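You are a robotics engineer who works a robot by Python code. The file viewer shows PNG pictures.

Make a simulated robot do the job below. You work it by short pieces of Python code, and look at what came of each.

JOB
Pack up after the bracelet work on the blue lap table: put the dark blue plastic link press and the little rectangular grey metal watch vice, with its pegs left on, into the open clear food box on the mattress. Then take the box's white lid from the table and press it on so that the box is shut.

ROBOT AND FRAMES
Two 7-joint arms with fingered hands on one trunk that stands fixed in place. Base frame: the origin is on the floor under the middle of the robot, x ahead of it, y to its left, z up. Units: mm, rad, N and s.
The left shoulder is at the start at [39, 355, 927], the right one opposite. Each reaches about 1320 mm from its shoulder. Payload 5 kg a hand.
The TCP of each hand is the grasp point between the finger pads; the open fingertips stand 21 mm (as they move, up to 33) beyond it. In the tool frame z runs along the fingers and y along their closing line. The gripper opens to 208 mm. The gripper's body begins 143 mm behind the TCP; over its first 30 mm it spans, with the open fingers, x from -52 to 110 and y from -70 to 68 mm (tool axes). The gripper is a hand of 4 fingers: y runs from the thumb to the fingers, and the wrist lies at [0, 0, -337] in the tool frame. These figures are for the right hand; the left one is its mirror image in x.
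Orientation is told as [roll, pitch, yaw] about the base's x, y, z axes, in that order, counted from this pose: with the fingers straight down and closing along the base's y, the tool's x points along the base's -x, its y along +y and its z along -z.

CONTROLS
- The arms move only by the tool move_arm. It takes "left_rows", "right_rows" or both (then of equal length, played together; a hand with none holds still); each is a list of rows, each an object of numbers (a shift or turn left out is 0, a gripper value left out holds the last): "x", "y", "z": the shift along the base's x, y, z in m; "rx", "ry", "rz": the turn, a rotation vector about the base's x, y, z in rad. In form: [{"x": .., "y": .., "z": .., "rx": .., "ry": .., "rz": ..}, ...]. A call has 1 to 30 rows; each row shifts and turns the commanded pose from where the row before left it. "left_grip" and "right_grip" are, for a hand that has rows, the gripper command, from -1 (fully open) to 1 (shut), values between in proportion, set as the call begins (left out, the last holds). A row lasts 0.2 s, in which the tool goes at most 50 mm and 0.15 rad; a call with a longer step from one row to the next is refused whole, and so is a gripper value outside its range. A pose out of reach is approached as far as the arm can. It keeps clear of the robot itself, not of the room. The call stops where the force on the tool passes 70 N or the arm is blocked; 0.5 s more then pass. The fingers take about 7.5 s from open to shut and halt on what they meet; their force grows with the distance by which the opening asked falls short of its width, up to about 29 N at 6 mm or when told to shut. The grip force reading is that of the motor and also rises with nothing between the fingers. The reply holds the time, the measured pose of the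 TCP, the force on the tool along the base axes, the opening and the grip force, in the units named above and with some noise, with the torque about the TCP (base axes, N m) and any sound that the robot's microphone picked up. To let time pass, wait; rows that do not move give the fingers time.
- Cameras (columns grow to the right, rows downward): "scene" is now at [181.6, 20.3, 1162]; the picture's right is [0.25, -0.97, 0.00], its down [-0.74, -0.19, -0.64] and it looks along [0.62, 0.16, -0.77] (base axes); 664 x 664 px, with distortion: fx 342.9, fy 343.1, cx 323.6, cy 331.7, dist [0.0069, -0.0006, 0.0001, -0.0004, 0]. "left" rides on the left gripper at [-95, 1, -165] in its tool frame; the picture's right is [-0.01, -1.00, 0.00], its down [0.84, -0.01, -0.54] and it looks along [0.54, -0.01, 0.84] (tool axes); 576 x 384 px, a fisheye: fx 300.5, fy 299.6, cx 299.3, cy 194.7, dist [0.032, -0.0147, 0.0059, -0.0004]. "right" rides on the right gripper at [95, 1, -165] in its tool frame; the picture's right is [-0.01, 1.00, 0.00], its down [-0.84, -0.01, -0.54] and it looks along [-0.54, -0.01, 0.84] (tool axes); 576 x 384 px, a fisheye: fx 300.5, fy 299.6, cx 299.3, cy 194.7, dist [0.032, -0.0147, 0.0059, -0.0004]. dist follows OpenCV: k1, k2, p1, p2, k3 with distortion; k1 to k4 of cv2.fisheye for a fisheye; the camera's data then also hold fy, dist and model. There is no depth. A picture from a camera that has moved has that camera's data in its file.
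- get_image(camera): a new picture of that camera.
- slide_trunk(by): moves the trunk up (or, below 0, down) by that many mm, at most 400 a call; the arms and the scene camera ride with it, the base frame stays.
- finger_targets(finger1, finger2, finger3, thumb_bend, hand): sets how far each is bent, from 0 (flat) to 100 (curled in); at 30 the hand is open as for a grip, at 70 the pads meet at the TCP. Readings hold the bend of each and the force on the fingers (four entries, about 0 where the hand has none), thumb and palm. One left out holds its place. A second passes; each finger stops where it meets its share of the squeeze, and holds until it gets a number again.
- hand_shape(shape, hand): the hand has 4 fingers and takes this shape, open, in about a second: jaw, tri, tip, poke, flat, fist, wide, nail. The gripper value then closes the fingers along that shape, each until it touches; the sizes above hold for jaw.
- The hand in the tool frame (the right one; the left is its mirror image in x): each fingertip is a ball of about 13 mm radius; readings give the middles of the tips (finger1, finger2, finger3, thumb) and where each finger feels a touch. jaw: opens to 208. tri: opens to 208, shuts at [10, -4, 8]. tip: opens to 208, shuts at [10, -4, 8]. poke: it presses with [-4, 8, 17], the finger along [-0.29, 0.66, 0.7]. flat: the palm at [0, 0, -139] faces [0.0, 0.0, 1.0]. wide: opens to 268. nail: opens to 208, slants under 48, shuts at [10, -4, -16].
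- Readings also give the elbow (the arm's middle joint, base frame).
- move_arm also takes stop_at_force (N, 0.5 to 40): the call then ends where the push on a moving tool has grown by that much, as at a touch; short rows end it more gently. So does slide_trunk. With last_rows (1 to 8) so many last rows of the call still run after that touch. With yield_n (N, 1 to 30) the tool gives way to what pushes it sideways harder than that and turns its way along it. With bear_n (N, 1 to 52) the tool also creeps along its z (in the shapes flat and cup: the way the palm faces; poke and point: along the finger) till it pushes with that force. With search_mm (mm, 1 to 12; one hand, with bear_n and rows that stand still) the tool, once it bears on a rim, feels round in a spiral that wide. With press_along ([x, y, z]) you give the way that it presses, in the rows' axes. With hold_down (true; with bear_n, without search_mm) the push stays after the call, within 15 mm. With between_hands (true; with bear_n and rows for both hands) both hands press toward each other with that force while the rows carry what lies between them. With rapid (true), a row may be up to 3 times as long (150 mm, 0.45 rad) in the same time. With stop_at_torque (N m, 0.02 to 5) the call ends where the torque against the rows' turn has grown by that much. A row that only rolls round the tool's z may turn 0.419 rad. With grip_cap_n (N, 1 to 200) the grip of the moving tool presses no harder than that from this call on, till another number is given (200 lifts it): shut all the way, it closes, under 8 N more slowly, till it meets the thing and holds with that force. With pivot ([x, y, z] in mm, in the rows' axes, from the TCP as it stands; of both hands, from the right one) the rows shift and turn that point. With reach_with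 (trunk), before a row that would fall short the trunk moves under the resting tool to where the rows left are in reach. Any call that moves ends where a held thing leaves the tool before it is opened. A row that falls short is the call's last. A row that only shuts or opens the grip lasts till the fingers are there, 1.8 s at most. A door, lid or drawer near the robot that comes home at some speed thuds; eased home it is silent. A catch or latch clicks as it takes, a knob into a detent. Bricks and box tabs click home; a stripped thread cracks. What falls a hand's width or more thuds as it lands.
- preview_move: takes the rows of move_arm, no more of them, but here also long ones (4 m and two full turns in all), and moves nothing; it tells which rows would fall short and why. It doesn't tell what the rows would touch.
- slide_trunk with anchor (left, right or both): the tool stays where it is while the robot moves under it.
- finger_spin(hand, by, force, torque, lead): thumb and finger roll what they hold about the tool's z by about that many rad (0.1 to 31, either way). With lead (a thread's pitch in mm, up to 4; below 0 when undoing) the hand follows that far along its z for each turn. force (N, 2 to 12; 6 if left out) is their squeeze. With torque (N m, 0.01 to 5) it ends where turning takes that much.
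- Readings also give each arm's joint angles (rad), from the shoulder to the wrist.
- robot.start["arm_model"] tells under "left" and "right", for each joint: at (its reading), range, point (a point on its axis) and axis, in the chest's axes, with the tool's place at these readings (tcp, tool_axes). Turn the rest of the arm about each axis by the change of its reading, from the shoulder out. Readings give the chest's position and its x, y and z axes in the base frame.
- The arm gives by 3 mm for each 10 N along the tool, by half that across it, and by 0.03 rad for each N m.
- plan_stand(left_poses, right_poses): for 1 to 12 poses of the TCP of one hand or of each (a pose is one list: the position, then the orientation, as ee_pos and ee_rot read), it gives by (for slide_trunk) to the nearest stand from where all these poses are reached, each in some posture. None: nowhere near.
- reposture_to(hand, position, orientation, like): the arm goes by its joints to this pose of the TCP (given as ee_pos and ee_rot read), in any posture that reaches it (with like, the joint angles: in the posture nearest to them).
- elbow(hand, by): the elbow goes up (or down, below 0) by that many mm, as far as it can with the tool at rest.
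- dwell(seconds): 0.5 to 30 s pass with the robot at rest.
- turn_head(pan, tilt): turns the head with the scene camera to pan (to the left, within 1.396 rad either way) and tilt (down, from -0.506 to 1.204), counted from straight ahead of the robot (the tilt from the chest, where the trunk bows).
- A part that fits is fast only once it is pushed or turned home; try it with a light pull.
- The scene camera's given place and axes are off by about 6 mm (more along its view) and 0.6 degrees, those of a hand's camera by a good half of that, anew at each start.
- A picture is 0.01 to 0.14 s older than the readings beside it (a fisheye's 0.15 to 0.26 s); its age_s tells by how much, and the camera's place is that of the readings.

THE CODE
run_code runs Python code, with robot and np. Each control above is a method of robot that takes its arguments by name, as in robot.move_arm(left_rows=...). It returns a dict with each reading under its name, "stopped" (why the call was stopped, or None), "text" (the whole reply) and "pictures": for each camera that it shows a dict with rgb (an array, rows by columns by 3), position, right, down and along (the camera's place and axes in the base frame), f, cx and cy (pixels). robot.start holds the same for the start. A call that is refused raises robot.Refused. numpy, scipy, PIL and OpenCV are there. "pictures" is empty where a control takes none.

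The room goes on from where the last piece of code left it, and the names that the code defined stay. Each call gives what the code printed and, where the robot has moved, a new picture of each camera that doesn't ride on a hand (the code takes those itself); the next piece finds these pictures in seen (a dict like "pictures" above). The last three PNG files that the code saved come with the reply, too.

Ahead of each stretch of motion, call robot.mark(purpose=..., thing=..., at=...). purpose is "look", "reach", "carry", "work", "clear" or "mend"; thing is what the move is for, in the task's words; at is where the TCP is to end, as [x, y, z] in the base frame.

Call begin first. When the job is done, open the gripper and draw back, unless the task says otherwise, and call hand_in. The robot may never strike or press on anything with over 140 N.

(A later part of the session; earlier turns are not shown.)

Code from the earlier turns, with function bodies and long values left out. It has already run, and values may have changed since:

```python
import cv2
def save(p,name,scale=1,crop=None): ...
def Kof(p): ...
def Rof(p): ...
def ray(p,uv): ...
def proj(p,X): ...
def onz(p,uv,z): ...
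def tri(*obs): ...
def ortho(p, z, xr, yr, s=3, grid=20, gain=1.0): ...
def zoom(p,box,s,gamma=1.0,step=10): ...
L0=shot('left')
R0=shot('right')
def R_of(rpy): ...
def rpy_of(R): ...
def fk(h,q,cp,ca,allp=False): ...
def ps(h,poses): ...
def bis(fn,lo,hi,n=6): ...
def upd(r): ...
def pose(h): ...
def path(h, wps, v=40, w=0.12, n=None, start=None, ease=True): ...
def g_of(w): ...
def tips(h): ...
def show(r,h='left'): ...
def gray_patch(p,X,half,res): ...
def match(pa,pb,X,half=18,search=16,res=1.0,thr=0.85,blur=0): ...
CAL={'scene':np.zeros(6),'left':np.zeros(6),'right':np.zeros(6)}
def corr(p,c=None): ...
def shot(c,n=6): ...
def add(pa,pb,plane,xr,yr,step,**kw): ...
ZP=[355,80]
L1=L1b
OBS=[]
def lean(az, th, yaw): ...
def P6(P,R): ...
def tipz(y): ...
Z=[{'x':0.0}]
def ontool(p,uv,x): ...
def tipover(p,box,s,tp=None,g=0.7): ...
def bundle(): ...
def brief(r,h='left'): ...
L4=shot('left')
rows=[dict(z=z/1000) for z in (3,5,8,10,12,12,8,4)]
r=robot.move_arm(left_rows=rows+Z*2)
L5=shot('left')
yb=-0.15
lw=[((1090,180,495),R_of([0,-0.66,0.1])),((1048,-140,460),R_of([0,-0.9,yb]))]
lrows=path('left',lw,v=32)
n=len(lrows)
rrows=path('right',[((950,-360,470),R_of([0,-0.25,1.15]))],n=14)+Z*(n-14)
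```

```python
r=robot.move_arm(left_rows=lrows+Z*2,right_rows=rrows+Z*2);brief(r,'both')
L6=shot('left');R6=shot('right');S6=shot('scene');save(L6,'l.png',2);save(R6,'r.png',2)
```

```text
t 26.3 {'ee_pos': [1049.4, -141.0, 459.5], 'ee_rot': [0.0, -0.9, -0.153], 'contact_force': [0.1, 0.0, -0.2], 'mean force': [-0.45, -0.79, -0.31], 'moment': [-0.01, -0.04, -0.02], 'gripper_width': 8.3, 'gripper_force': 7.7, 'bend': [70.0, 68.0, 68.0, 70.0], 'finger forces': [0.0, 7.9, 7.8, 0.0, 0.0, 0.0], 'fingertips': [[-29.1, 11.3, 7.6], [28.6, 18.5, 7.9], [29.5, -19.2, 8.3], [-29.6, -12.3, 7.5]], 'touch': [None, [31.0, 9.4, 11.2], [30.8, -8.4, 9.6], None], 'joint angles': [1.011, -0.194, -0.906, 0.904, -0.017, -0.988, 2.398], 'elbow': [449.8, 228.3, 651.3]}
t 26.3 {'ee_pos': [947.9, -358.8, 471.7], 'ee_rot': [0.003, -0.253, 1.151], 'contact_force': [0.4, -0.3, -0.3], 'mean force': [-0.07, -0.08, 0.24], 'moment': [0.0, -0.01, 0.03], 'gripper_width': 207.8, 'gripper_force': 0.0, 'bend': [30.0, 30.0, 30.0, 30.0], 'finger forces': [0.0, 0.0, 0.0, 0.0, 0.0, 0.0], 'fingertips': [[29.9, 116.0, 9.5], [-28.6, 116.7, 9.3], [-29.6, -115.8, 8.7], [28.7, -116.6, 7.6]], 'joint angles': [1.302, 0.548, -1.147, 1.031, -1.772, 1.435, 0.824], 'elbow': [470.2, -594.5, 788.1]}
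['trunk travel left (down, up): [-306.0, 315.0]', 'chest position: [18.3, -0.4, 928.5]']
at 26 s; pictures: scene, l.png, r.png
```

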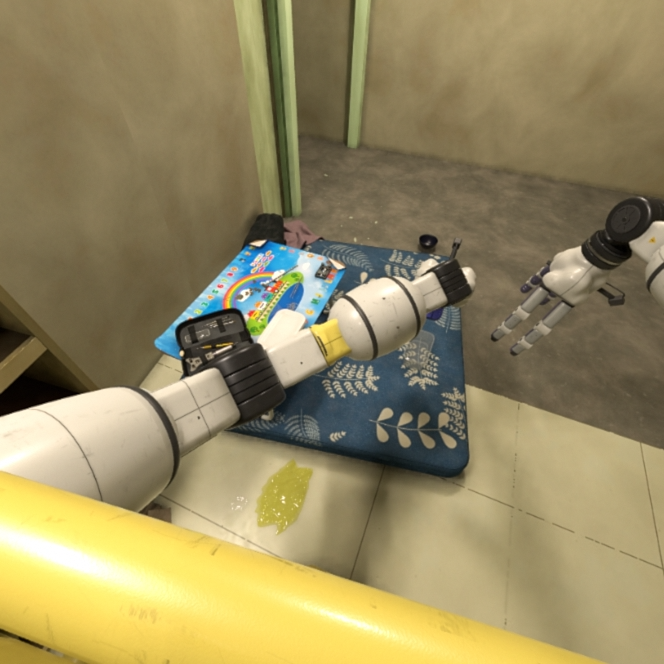

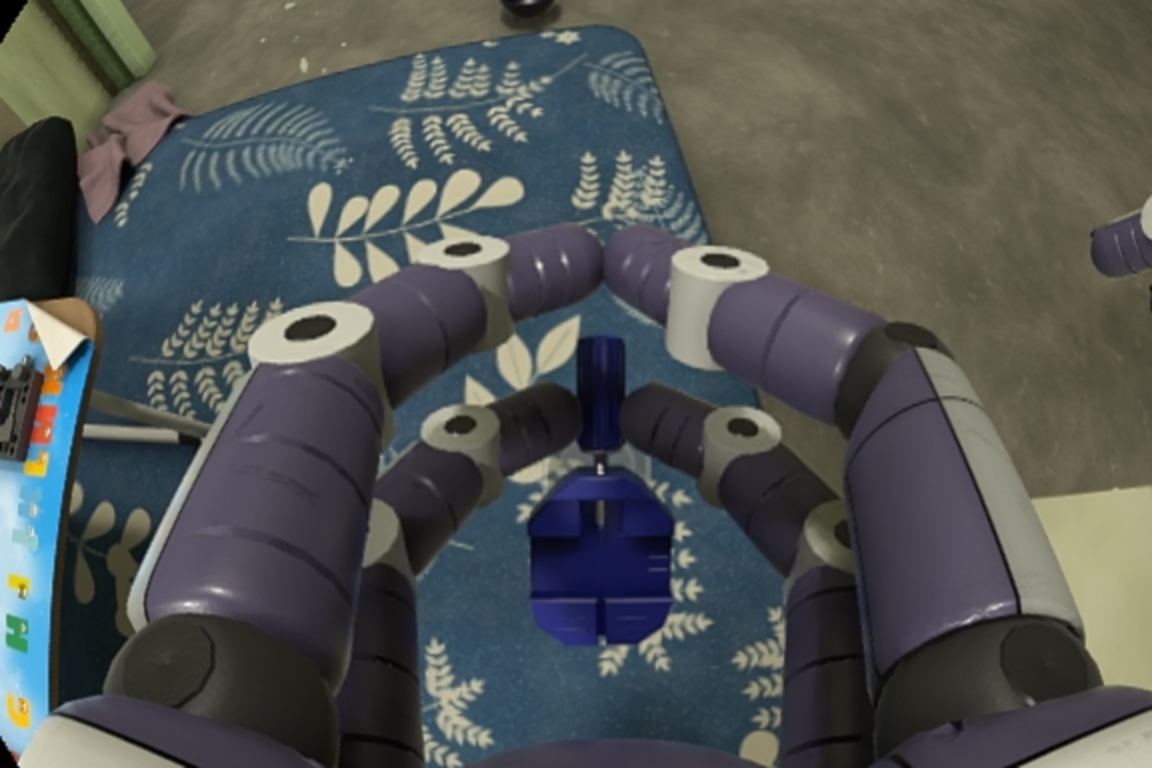

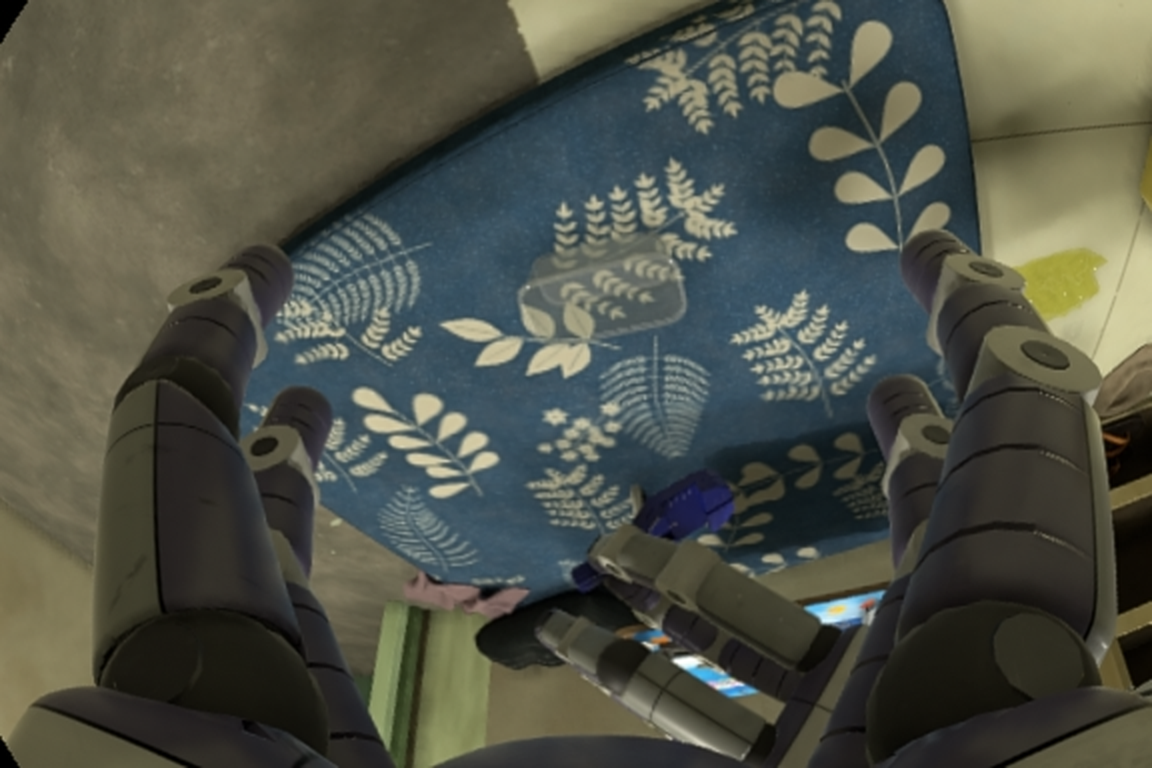

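```python
r=robot.slide_trunk(by=-200);brief(r,'both')
r=robot.dwell(seconds=0.5);brief(r,'both');print(r['chest axes'])
L7=shot('left');R7=shot('right');S7=shot('scene');save(L7,'l.png',2);save(R7['rgb'][::-1,::-1],'r.png',2)
```

```text
t 29.4 {'ee_pos': [1049.8, -140.0, 259.2], 'ee_rot': [0.005, -0.898, -0.155], 'contact_force': [0.0, 0.3, -0.7], 'moment': [-0.02, -0.11, 0.0], 'gripper_width': 8.3, 'gripper_force': 7.9, 'bend': [70.0, 68.0, 68.0, 70.0], 'finger forces': [0.0, 8.0, 7.8, 0.1, 0.0, 0.1], 'fingertips': [[-29.1, 11.3, 7.6], [28.6, 18.5, 7.9], [29.5, -19.2, 8.3], [-29.6, -12.3, 7.5]], 'touch': [None, [30.8, 8.3, 11.8], [31.0, -9.1, 10.3], None], 'joint angles': [1.133, -0.15, -0.892, 1.131, -0.073, -1.117, 2.388], 'elbow': [480.3, 251.3, 404.6]}
t 29.4 {'ee_pos': [949.9, -358.3, 270.7], 'ee_rot': [0.006, -0.249, 1.148], 'contact_force': [0.5, 0.1, -0.3], 'moment': [0.03, 0.03, 0.04], 'gripper_width': 207.8, 'gripper_force': 0.0, 'bend': [30.0, 30.0, 30.0, 30.0], 'finger forces': [0.1, 0.0, 0.0, 0.0, 0.1, 0.0], 'fingertips': [[29.9, 116.0, 9.5], [-28.6, 116.7, 9.3], [-29.6, -115.8, 8.7], [28.7, -116.6, 7.6]], 'joint angles': [1.457, 0.646, -1.096, 1.257, -1.799, 1.466, 0.935], 'elbow': [490.9, -634.7, 567.4]}
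['trunk travel left (down, up): [-106.0, 515.0]', 'chest position: [74.8, 0.5, 729.1]']
t 29.9 {'ee_pos': [1048.5, -139.6, 259.3], 'ee_rot': [0.004, -0.899, -0.156], 'contact_force': [0.3, 0.3, -1.1], 'mean force': [0.41, 0.01, -0.6], 'moment': [-0.05, -0.02, 0.04], 'gripper_width': 8.3, 'gripper_force': 7.6, 'bend': [70.0, 68.0, 68.0, 70.0], 'finger forces': [0.1, 7.9, 7.8, 0.0, 0.0, 0.0], 'fingertips': [[-29.1, 11.3, 7.6], [28.6, 18.5, 7.9], [29.5, -19.2, 8.3], [-29.6, -12.3, 7.5]], 'touch': [None, [31.3, 9.7, 11.0], [30.7, -8.7, 10.6], None], 'joint angles': [1.133, -0.15, -0.892, 1.133, -0.075, -1.115, 2.388], 'elbow': [477.1, 251.8, 401.4]}
t 29.9 {'ee_pos': [949.9, -358.3, 270.5], 'ee_rot': [-0.001, -0.254, 1.149], 'contact_force': [0.3, 0.1, 0.2], 'mean force': [-0.05, 0.07, -0.11], 'moment': [0.04, -0.03, -0.01], 'gripper_width': 207.8, 'gripper_force': 0.0, 'bend': [30.0, 30.0, 30.0, 30.0], 'finger forces': [0.0, 0.0, 0.0, 0.0, 0.0, 0.0], 'fingertips': [[29.9, 116.0, 9.5], [-28.6, 116.7, 9.3], [-29.6, -115.8, 8.7], [28.7, -116.6, 7.6]], 'joint angles': [1.456, 0.653, -1.094, 1.269, -1.801, 1.461, 0.941], 'elbow': [490.4, -636.1, 565.9]}
['trunk travel left (down, up): [-106.0, 515.0]', 'chest position: [74.8, 0.5, 728.7]']
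[[0.9545, 0.0001, -0.2981], [0.0, 1.0, 0.0], [0.2981, 0.0, 0.9545]]
at 30 s; pictures: scene, l.png, r.png
```

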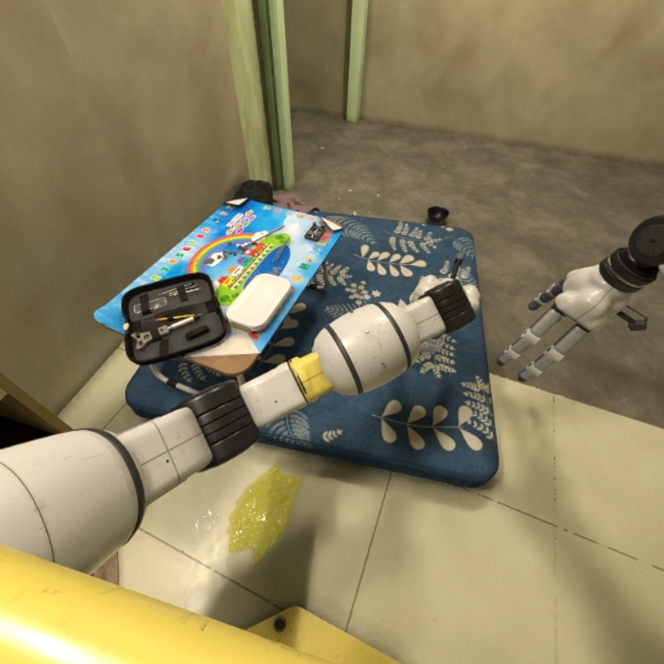

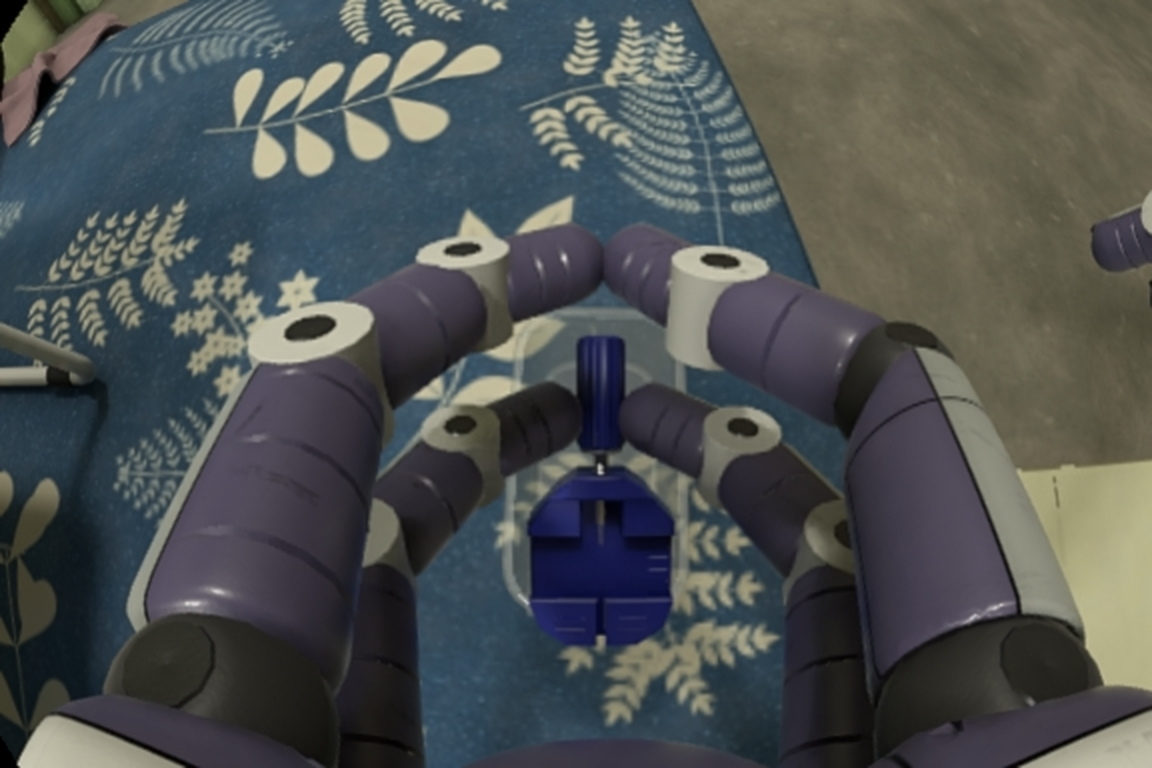

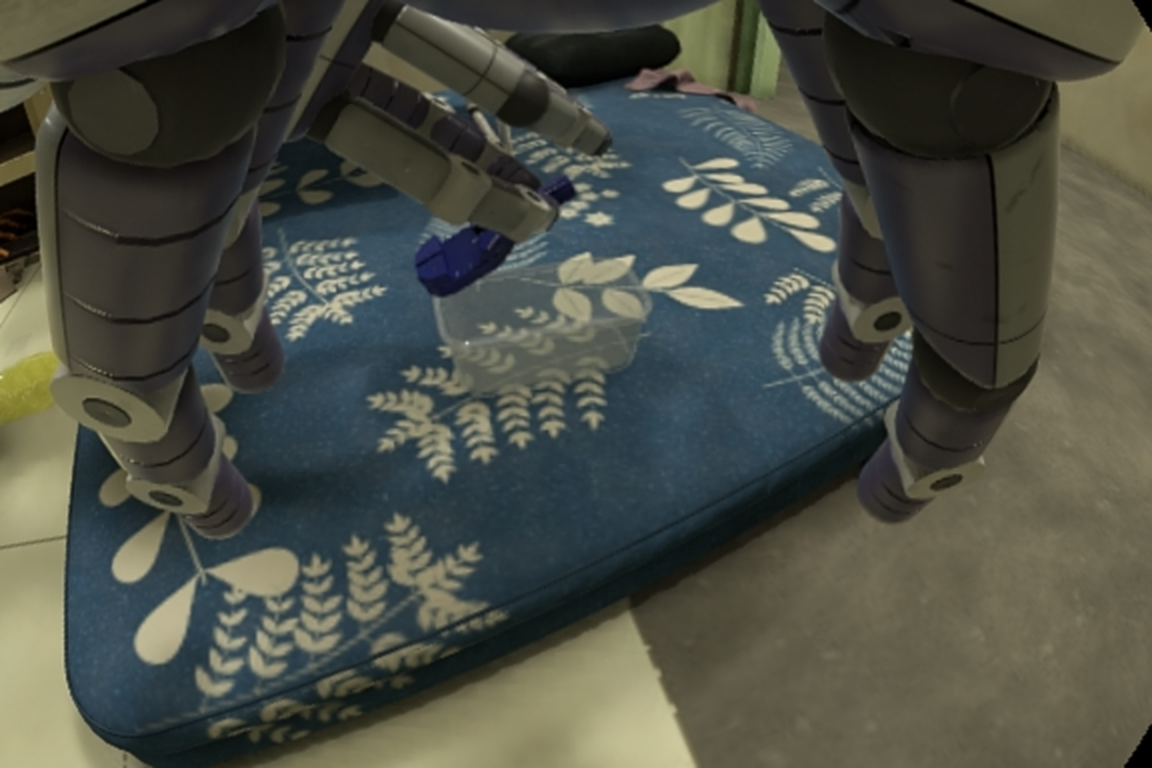

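```python
def add2(pa,pb,plane,xr,yr,step,**kw):
    n=0;ca,cb=corr(pa),corr(pb)
    for x in np.arange(*xr,step):
        for y in np.arange(*yr,step):
            X=[x,y,ZP[plane]];ub=match(ca,cb,X,search=7,**kw)
            if ub is not None: OBS.append((pa,proj(ca,X),pb,ub,plane));n+=1
    return n
M=((640,1500),(-350,300))
print([add2(a,b,1,*M,35,res=1.6) for a,b in [(L7,R7),(L7,R6),(L6,R6),(L7,L6),(R7,R6),(R6,S6),(R6,S7),(R6,R0),(L7,S7)]],add2(L1,S7,0,(760,1220),(220,620),25,blur=1.5))
ZOBS=[(0,359.5,1.0)]
bundle()
def cc(p): return corr(p,CAL[p['cam']]+p.get('dv',0))
z=144
ims=[ortho(cc(p),z,(940,1150),(-215,-65),3,grid=20,gain=1.4) for p in (L7,R6,R7,L0)]
save(np.hstack(ims),'c.png')
z=89
ims=[ortho(cc(p),z,(940,1150),(-215,-65),3,grid=20,gain=1.4) for p in (L7,R6,R7,L0)]
save(np.hstack(ims),'b.png')
save(zoom(R7,(235,175,385,305),7,0.7)[::-1,::-1],'a.png')
```

```text
[64, 101, 67, 52, 146, 95, 118, 226, 75] 47
scene [ 2.3804 -1.2898 -4.1346  0.0045  0.0063 -0.0029] [1.1301 0.9001 0.9429 0.0008 0.001  0.0009]
left [ 1.6305  0.9724 -2.6597 -0.0013 -0.0035  0.0057] [0.2518 0.243  0.4151 0.0007 0.0006 0.0008]
right [ 0.6896  0.6299 -3.8296 -0.005  -0.0009  0.0061] [0.6534 0.6128 0.658  0.0007 0.0009 0.0009]
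planes [359.42124395  88.67813311] [0.51680156 0.65863277]
[0.37, 0.14, 0.19, 0.07, 0.06, 0.08, 0.17, 0.27, 0.07, 0.06, 0.07, 0.05, 0.08, 0.05, 0.06, 0.04, 0.06, 0.06, 0.05, 0.1]
at 30 s; pictures: c.png, b.png, a.png
```

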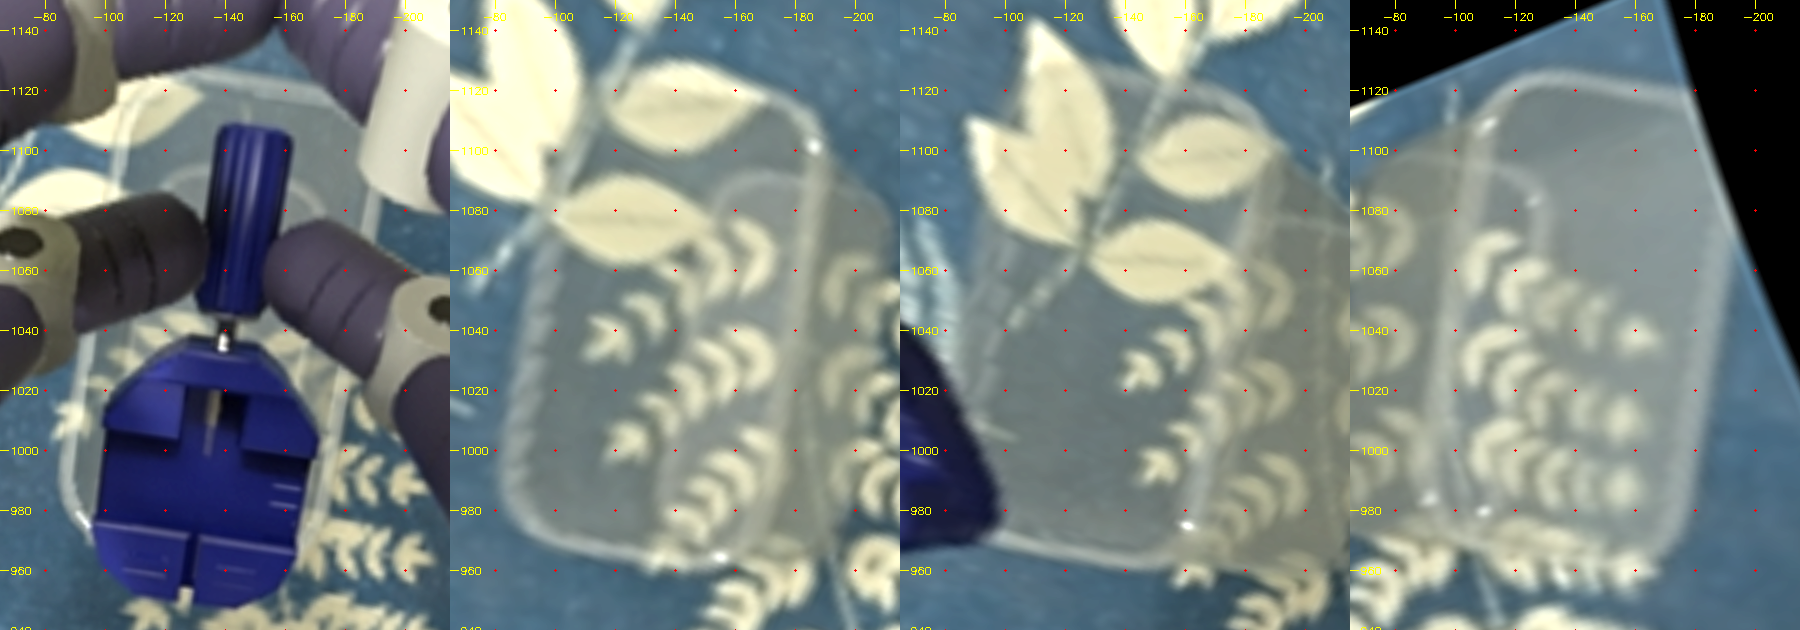

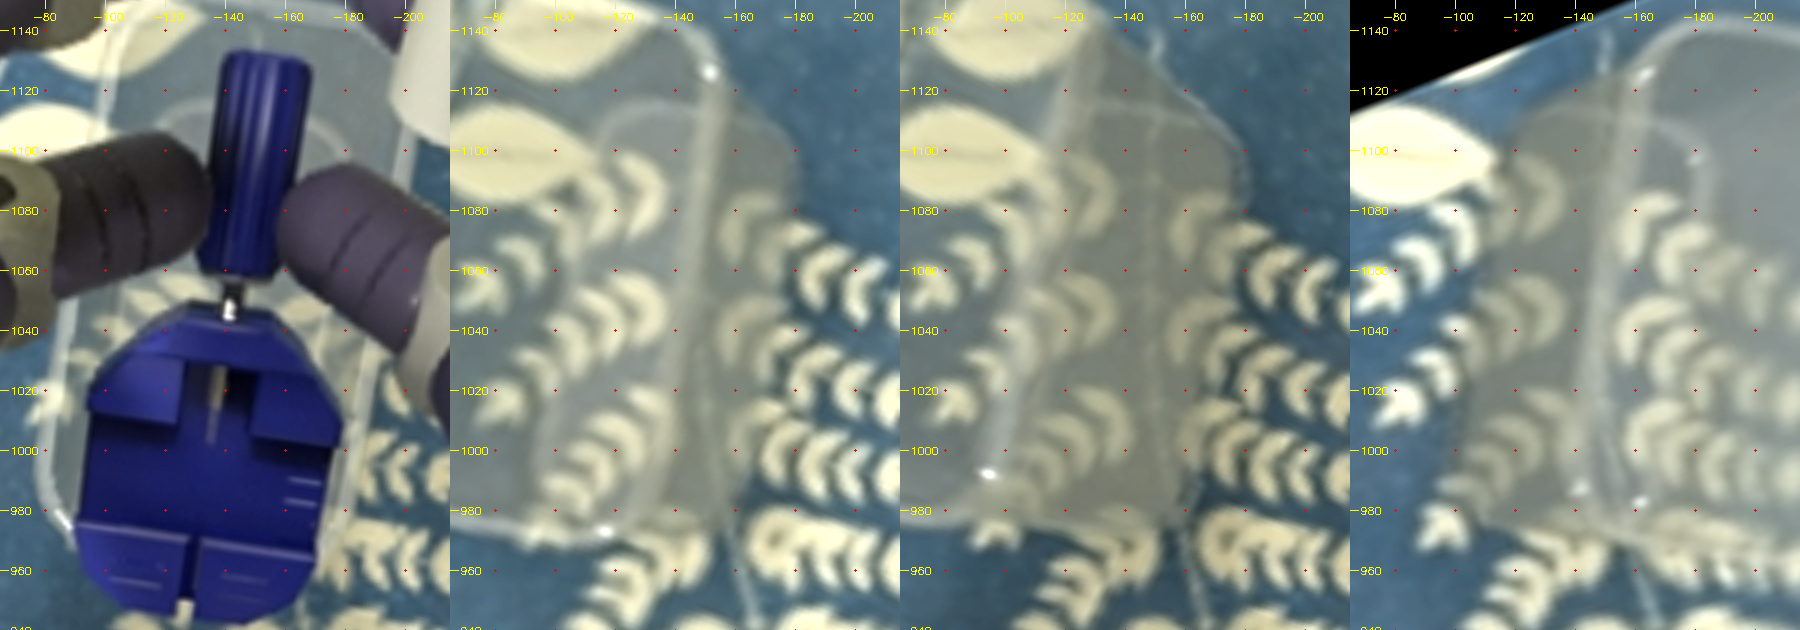

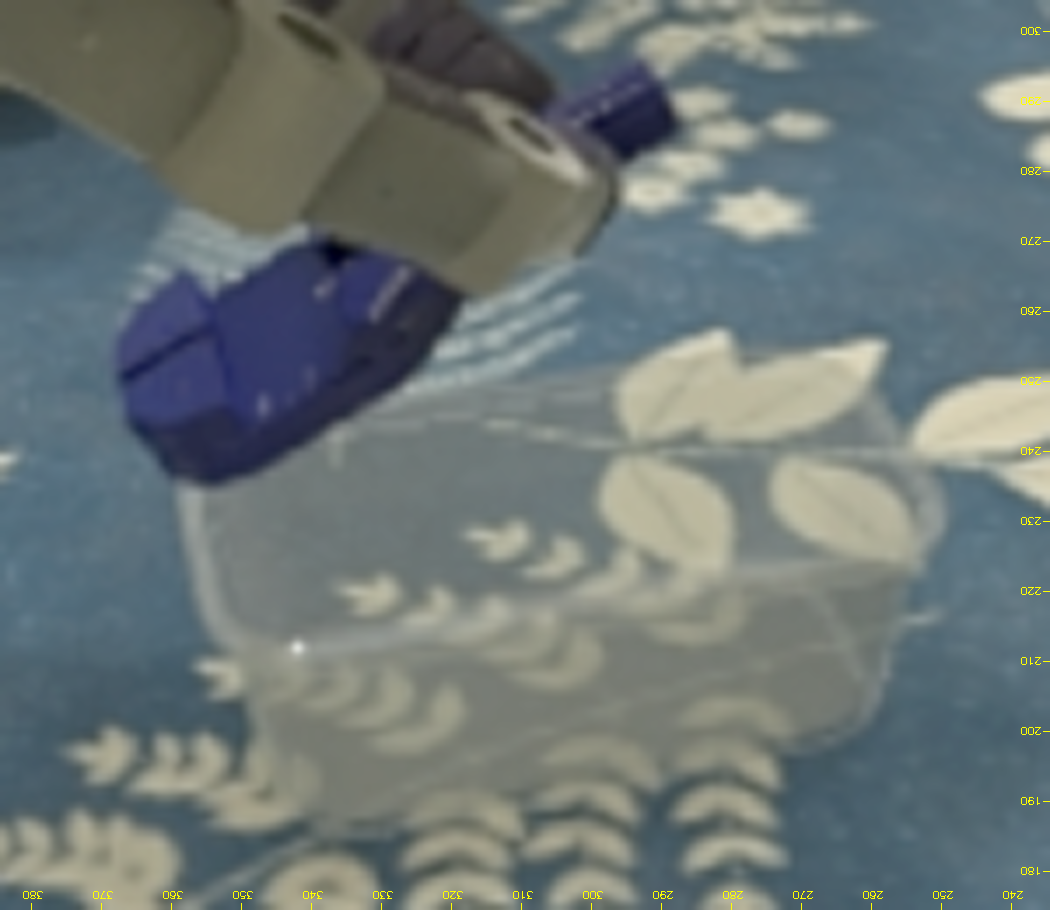

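```python
def rrect(L,W,r,n=8,m=6):
    pts=[];nr=[]
    cs=[(1,1),(-1,1),(-1,-1),(1,-1)]
    for k,(a,b) in enumerate(cs):
        c=np.array([a*(L/2-r),b*(W/2-r)])
        for t in np.linspace(0,np.pi/2,n)+k*np.pi/2:
            e=np.array([np.cos(t),np.sin(t)]);pts.append(c+r*e);nr.append(e)
        a2,b2=cs[(k+1)%4];c2=np.array([a2*(L/2-r),b2*(W/2-r)])
        mm=m*2 if k%2==0 else m
        for f in np.arange(1,mm)/mm: pts.append(c+(c2-c)*f+r*e);nr.append(e)
    return np.array(pts),np.array(nr)
def ring(x,y,z,yaw,L,W,r):
    p,_=rrect(L,W,r);c,s=np.cos(yaw),np.sin(yaw)
    return np.c_[x+c*p[:,0]-s*p[:,1],y+s*p[:,0]+c*p[:,1],np.full(len(p),z)]
def over(p,rings,box=None,s=6,g=0.7,pad=12,flip=None,size=None):
    c=cc(p);us=[proj(c,X).reshape(-1,2) for X in rings]
    if box is None:
        A=np.vstack(us);H,W=p['rgb'].shape[:2]
        box=(max(0,int(A[:,0].min()-pad)),max(0,int(A[:,1].min()-pad)),min(W,int(A[:,0].max()+pad)),min(H,int(A[:,1].max()+pad)))
    if size: s=size/max(box[2]-box[0],box[3]-box[1])
    im=zoom(p,box,s,g)
    for u,col in zip(us,[(255,0,0),(0,255,0),(255,255,0),(255,0,255),(0,255,255)]*3):
        for q in u: cv2.circle(im,(int((q[0]-box[0]+.5)*s),int((q[1]-box[1]+.5)*s)),1,col,-1)
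    return im
def tile(ims,cols=2):
    H=max(i.shape[0] for i in ims);W=max(i.shape[1] for i in ims);rows=-(-len(ims)//cols)
    o=np.zeros((H*rows,W*cols,3),np.uint8)
    for k,i in enumerate(ims): o[k//cols*H:k//cols*H+i.shape[0],k%cols*W:k%cols*W+i.shape[1]]=i
    return o
BX=[1043.5,-138.7,-0.16]
def boxrings(B): return [ring(B[0],B[1],148,B[2],161,92,22),ring(B[0],B[1],89,B[2],142,73,18)]
save(tile([over(p,boxrings(BX),size=750) for p in (L7,R6,R7,L0)]),'a.png')
```

```text
at 30 s; pictures: a.png
```

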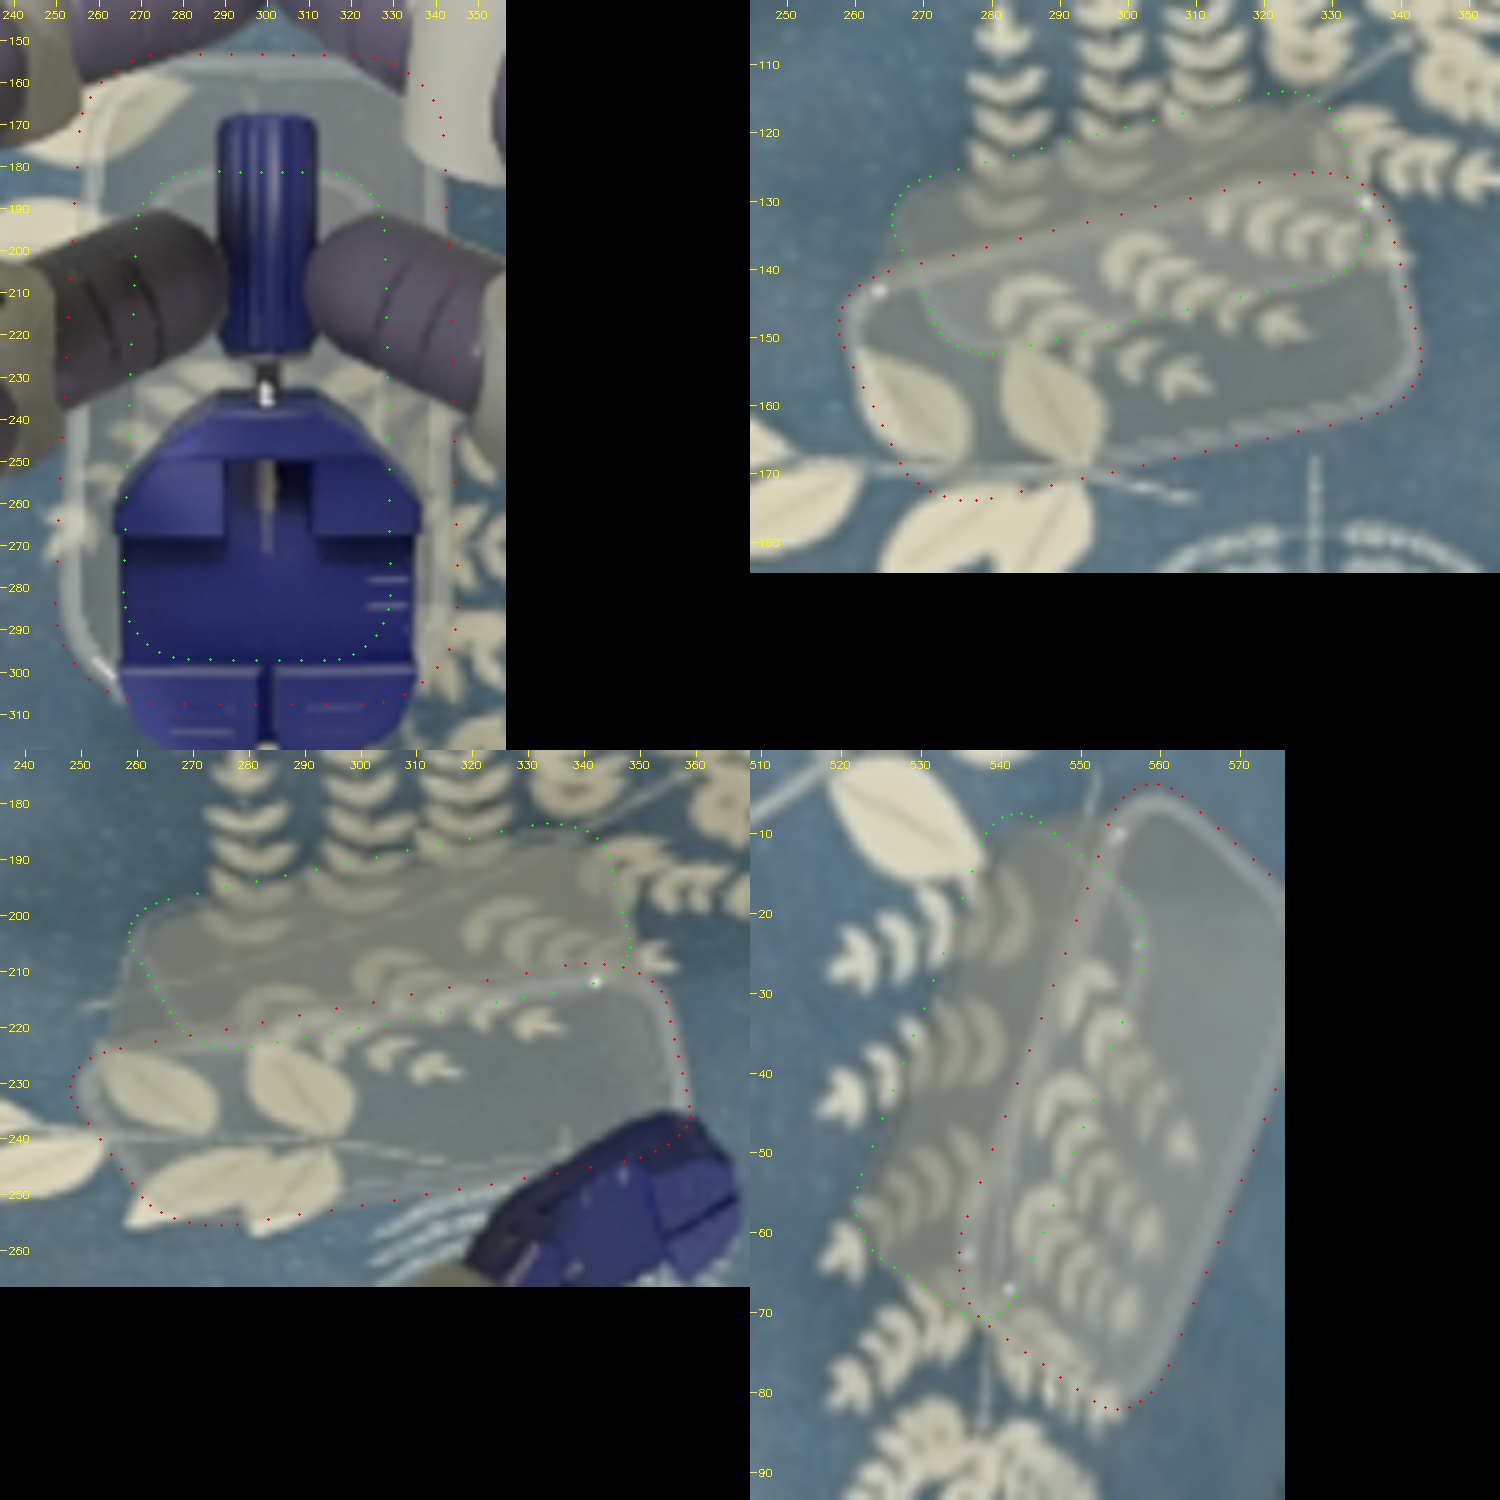

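```python
BX=[1043.3,-138.5,-0.16];yb=BX[2]
U=np.array([np.cos(yb),np.sin(yb),0]);V=np.array([-np.sin(yb),np.cos(yb),0]);Wz=np.array([0,0,1.])
Pg,Rg=L4['tcp']
e=onz(cc(L1),(298.7,180),375);e[2]=359.4;print(e)
edge_t=Rg.T@(e-Pg);print(edge_t)
Rf=R_of([0,-1.12,yb]);Tf=np.array([BX[0],BX[1],91])-56*U-Rf@edge_t;print(Tf)
rows=path('left',[(Tf+[0,0,66],R_of([0,-1.05,yb])),(Tf+[0,0,35],Rf),(Tf+[0,0,10],Rf)],v=10,w=0.04)
for P,R in path.poses:
    a=P+R@edge_t-[BX[0],BX[1],0];b=P+R@(edge_t+Rg.T@[0,0,16])-[BX[0],BX[1],0];print(np.round([a@U,a@V,a[2],b@U,b[2]],1))
print(robot.preview_move(left_rows=rows)['text'])
```

```text
[1018.90376679  434.78991671  359.4       ]
[116.58384695  -1.44585955 -19.78969555]
[1055.97558505 -139.08101304  187.31514922]
[-81.   -1.9 179.2 -87.4 193.9]
[-77.4  -1.4 176.8 -84.2 191.2]
[-71.9  -0.8 172.6 -79.3 186.8]
[-66.8  -0.2 167.8 -74.7 181.7]
[-62.5  -0.  161.9 -70.9 175.5]
[-59.3  -0.  151.  -68.2 164.3]
[-57.3  -0.  140.  -66.4 153.1]
[-56.1  -0.  129.6 -65.4 142.6]
[-56.    0.  120.  -65.3 133. ]
[-56.    0.  110.5 -65.3 123.5]
[-56.    0.  104.2 -65.3 117.2]
[-56.    0.  101.  -65.3 114. ]
every row is in reach
left fingertips at the last pose, as now bent (base frame): [[1078.0, -132.0, 220.0], [1054.0, -120.0, 168.0], [1048.0, -157.0, 168.0], [1073.0, -154.0, 220.0]]
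at 30 s; pictures: scene
```

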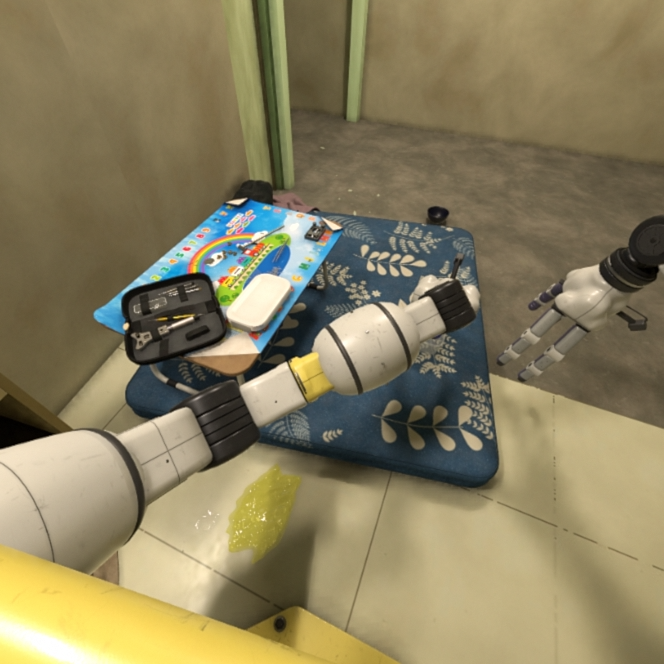

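```python
robot.mark(purpose='carry',thing='dark blue plastic link press',at=Tf.round().tolist())
r=robot.move_arm(left_rows=rows+Z*2);brief(r)
L8=shot('left');R8=shot('right')
save(tile([over(L8,boxrings(BX),size=750,pad=30),over(R8,boxrings(BX),size=900,pad=30)[::-1,::-1]]),'a.png')
```

```text
t 32.8 {'ee_pos': [1057.3, -138.9, 197.0], 'ee_rot': [-0.007, -1.121, -0.151], 'contact_force': [0.0, 0.7, 0.0], 'mean force': [-0.25, -0.07, -1.1], 'moment': [0.04, -0.02, 0.01], 'gripper_width': 8.3, 'gripper_force': 8.3, 'bend': [70.0, 68.0, 68.0, 70.0], 'finger forces': [0.1, 7.9, 7.8, 0.0, 0.0, 0.2], 'fingertips': [[-29.1, 11.3, 7.6], [28.6, 18.5, 7.9], [29.5, -19.2, 8.3], [-29.6, -12.3, 7.5]], 'touch': [None, [31.5, 9.2, 10.4], [31.4, -8.9, 9.8], None], 'joint angles': [1.03, -0.127, -0.963, 1.056, -0.405, -0.85, 2.655], 'elbow': [444.1, 261.7, 361.0]}
['trunk travel left (down, up): [-106.0, 515.0]', 'chest position: [75.2, 0.9, 728.1]']
at 33 s; pictures: scene, a.png
```

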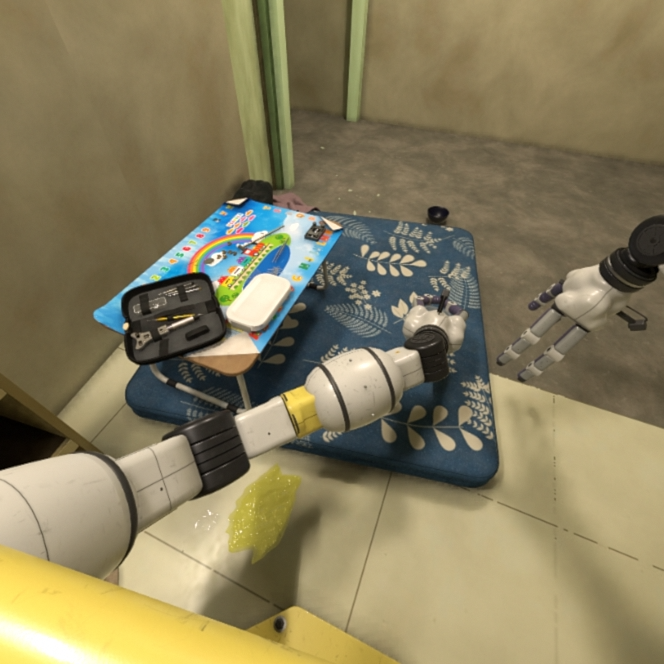

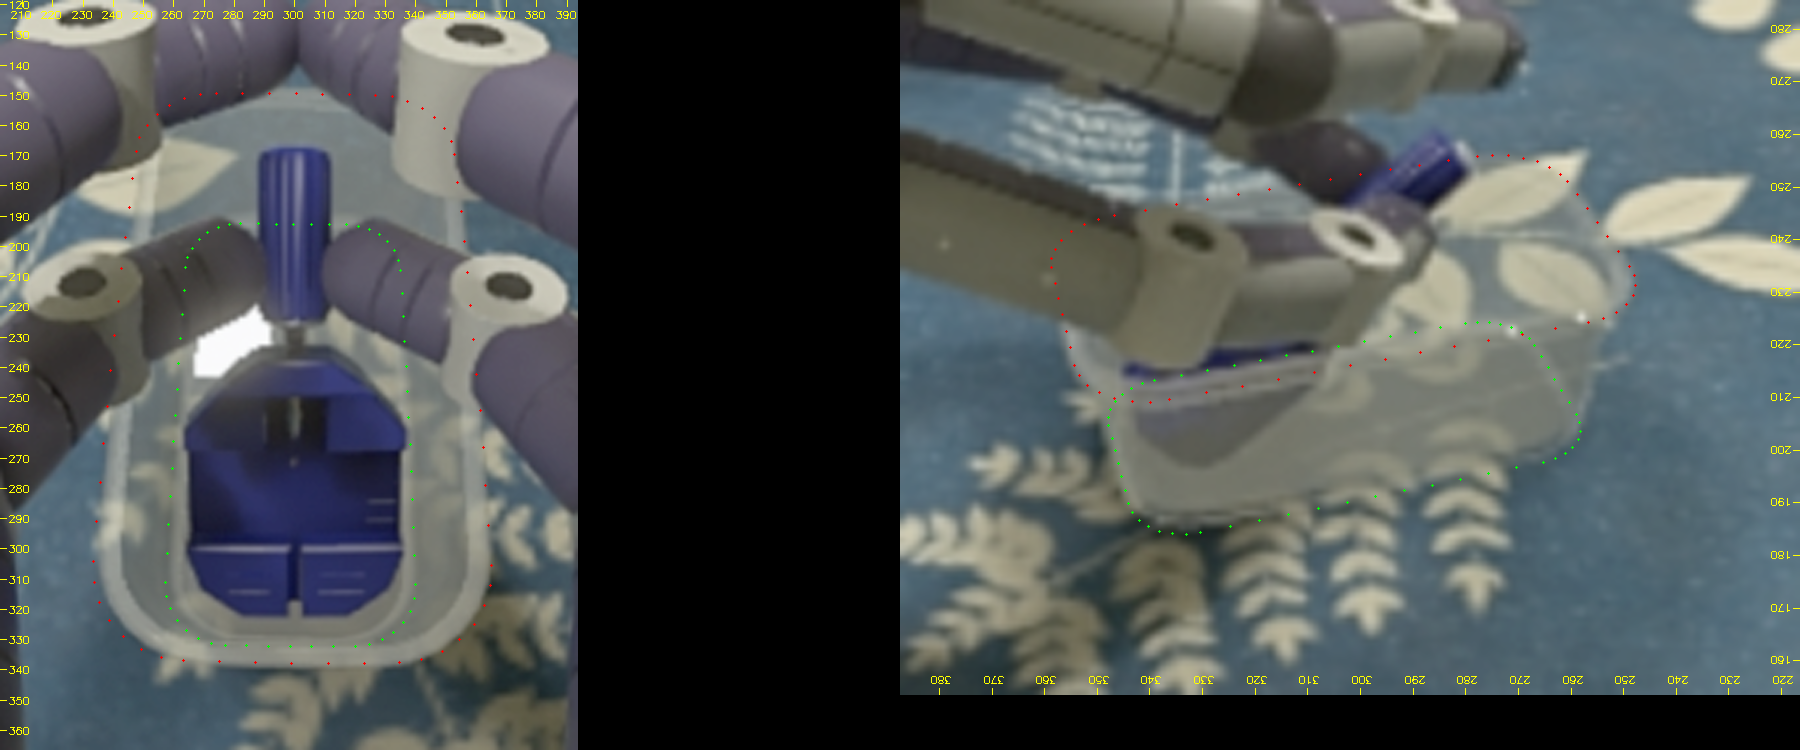

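```python
r=robot.move_arm(left_rows=[dict(z=-0.002)]*3+[dict(z=-0.001)]*5,stop_at_force=2.5);brief(r)
r=robot.dwell(seconds=0.5);brief(r)
L9=shot('left');R9=shot('right')
save(tile([over(L9,boxrings(BX),size=750,pad=30),over(R9,boxrings(BX),size=900,pad=30)[::-1,::-1]]),'a.png')
```

```text
t 35.2 {'ee_pos': [1056.8, -139.6, 187.1], 'ee_rot': [-0.007, -1.118, -0.15], 'contact_force': [1.2, 0.0, 1.3], 'moment': [0.02, 0.0, -0.01], 'gripper_width': 8.3, 'gripper_force': 8.3, 'bend': [70.0, 68.0, 68.0, 70.0], 'finger forces': [0.1, 8.7, 7.9, 0.0, 0.0, 0.0], 'fingertips': [[-29.1, 11.3, 7.6], [28.6, 18.5, 7.9], [29.5, -19.2, 8.3], [-29.6, -12.3, 7.5]], 'touch': [None, [31.6, 9.9, 10.3], [31.0, -8.8, 10.0], None], 'joint angles': [1.023, -0.133, -0.962, 1.037, -0.419, -0.834, 2.663], 'elbow': [442.3, 255.3, 359.6]}
['trunk travel left (down, up): [-106.0, 515.0]', 'chest position: [75.2, 0.9, 728.1]', "stopped in row 8 (left hand): the force on the tool changed by as much as was asked; the commanded pose now lies on the row's line, as far along as the tool got"]
t 35.7 {'ee_pos': [1056.9, -139.6, 187.2], 'ee_rot': [-0.005, -1.119, -0.15], 'contact_force': [0.8, -0.5, 1.3], 'mean force': [0.16, -0.09, 1.06], 'moment': [0.02, -0.01, -0.03], 'gripper_width': 8.3, 'gripper_force': 8.2, 'bend': [70.0, 68.0, 68.0, 70.0], 'finger forces': [0.0, 8.4, 7.8, 0.1, 0.1, 0.0], 'fingertips': [[-29.1, 11.3, 7.6], [28.6, 18.5, 7.9], [29.5, -19.2, 8.3], [-29.6, -12.3, 7.5]], 'touch': [None, [31.1, 10.0, 10.2], [31.5, -9.0, 10.1], None], 'joint angles': [1.023, -0.133, -0.962, 1.037, -0.419, -0.834, 2.663], 'elbow': [438.7, 255.4, 364.9]}
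['trunk travel left (down, up): [-106.0, 515.0]', 'chest position: [75.2, 0.9, 728.1]']
at 36 s; pictures: scene, a.png
```

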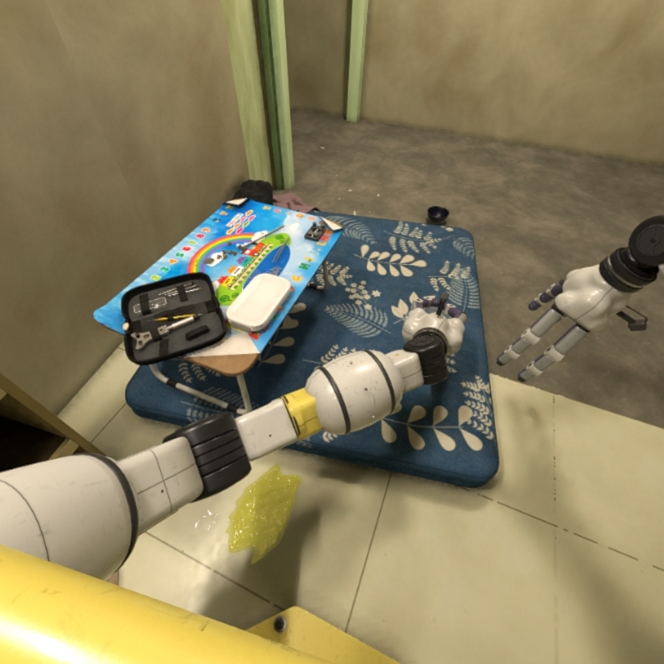

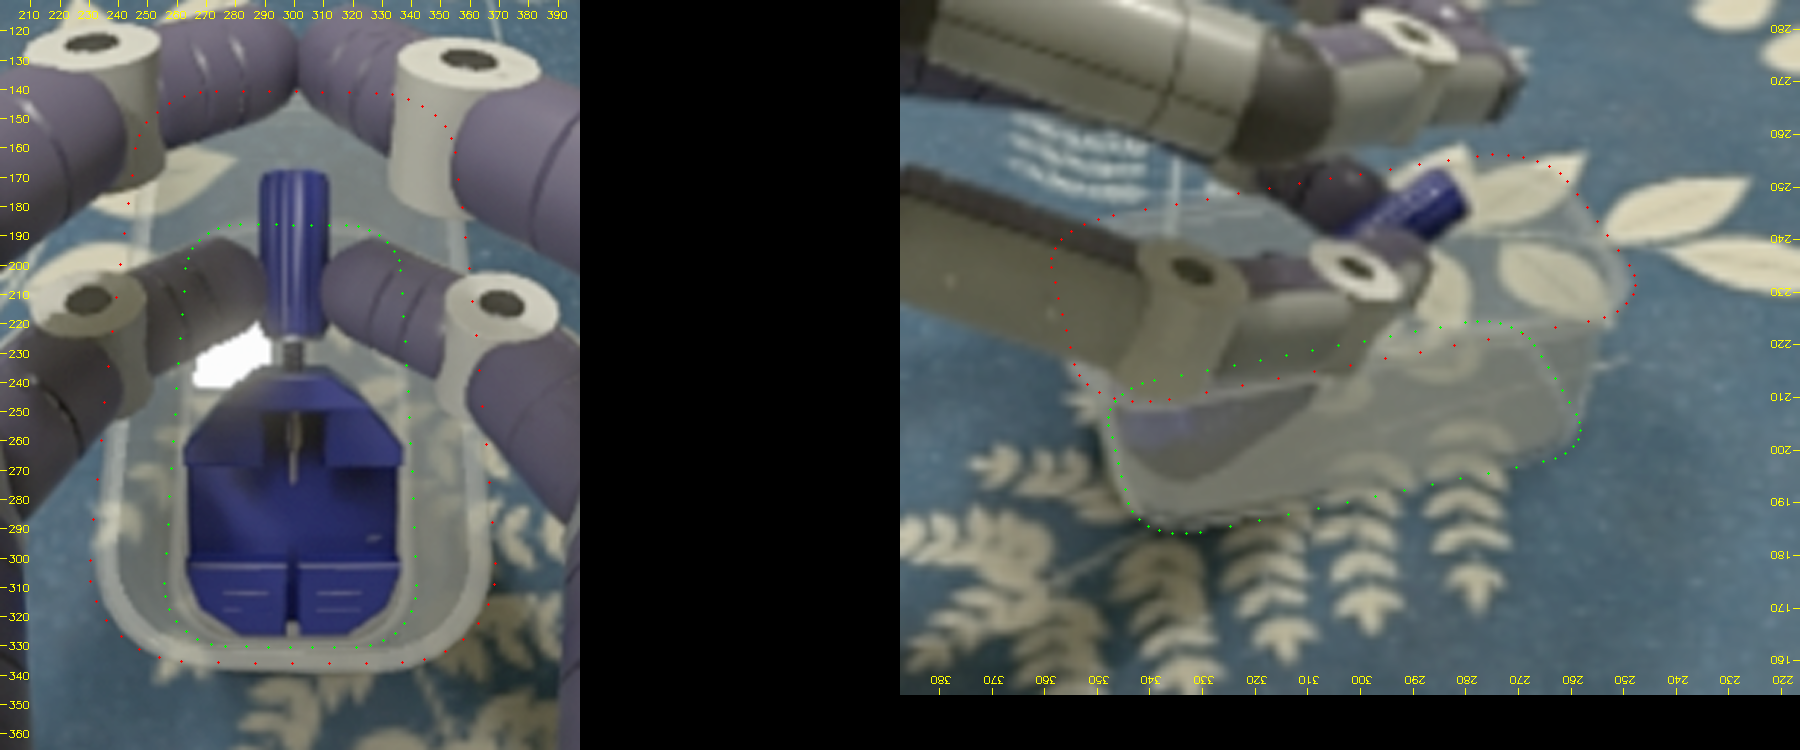

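```python
robot.mark(purpose='clear',thing='dark blue plastic link press',at=[1057,-140,190])
r=robot.move_arm(left_rows=[dict(z=0.001)]*3+Z*3,left_grip=g_of(26));brief(r)
L10=shot('left');R10=shot('right')
save(tile([over(L10,boxrings(BX),size=750,pad=30),over(R10,boxrings(BX),size=900,pad=30)[::-1,::-1]]),'a.png')
save(np.hstack([ortho(cc(S7),372,(1040,1180),(200,330),5,grid=10,gain=1.4),ortho(cc(L6),372,(1040,1180),(200,330),5,grid=10,gain=1.6),ortho(cc(L1),372,(1040,1180),(200,330),5,grid=10,gain=1.4)]),'b.png')
save(zoom(L6,(0,165,50,240),12,0.6),'c.png')
```

```text
t 37.0 {'ee_pos': [1055.7, -138.7, 190.5], 'ee_rot': [-0.005, -1.116, -0.15], 'contact_force': [-0.4, -0.7, 2.5], 'mean force': [-0.36, -0.48, 1.15], 'moment': [0.01, 0.0, 0.03], 'gripper_width': 26.4, 'gripper_force': 0.1, 'bend': [65.0, 65.0, 65.0, 65.0], 'finger forces': [0.1, 1.9, 0.1, 0.0, 0.0, 0.0], 'fingertips': [[-29.3, 26.2, 9.2], [28.9, 27.5, 7.7], [28.9, -26.1, 8.2], [-28.9, -25.9, 8.6]], 'touch': [None, [40.1, 37.7, 7.8], None, None], 'joint angles': [1.021, -0.131, -0.96, 1.045, -0.415, -0.841, 2.656], 'elbow': [439.2, 257.6, 358.4]}
['trunk travel left (down, up): [-106.0, 515.0]', 'chest position: [75.1, 0.9, 728.1]']
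at 37 s; pictures: scene, a.png, b.png, c.png
```

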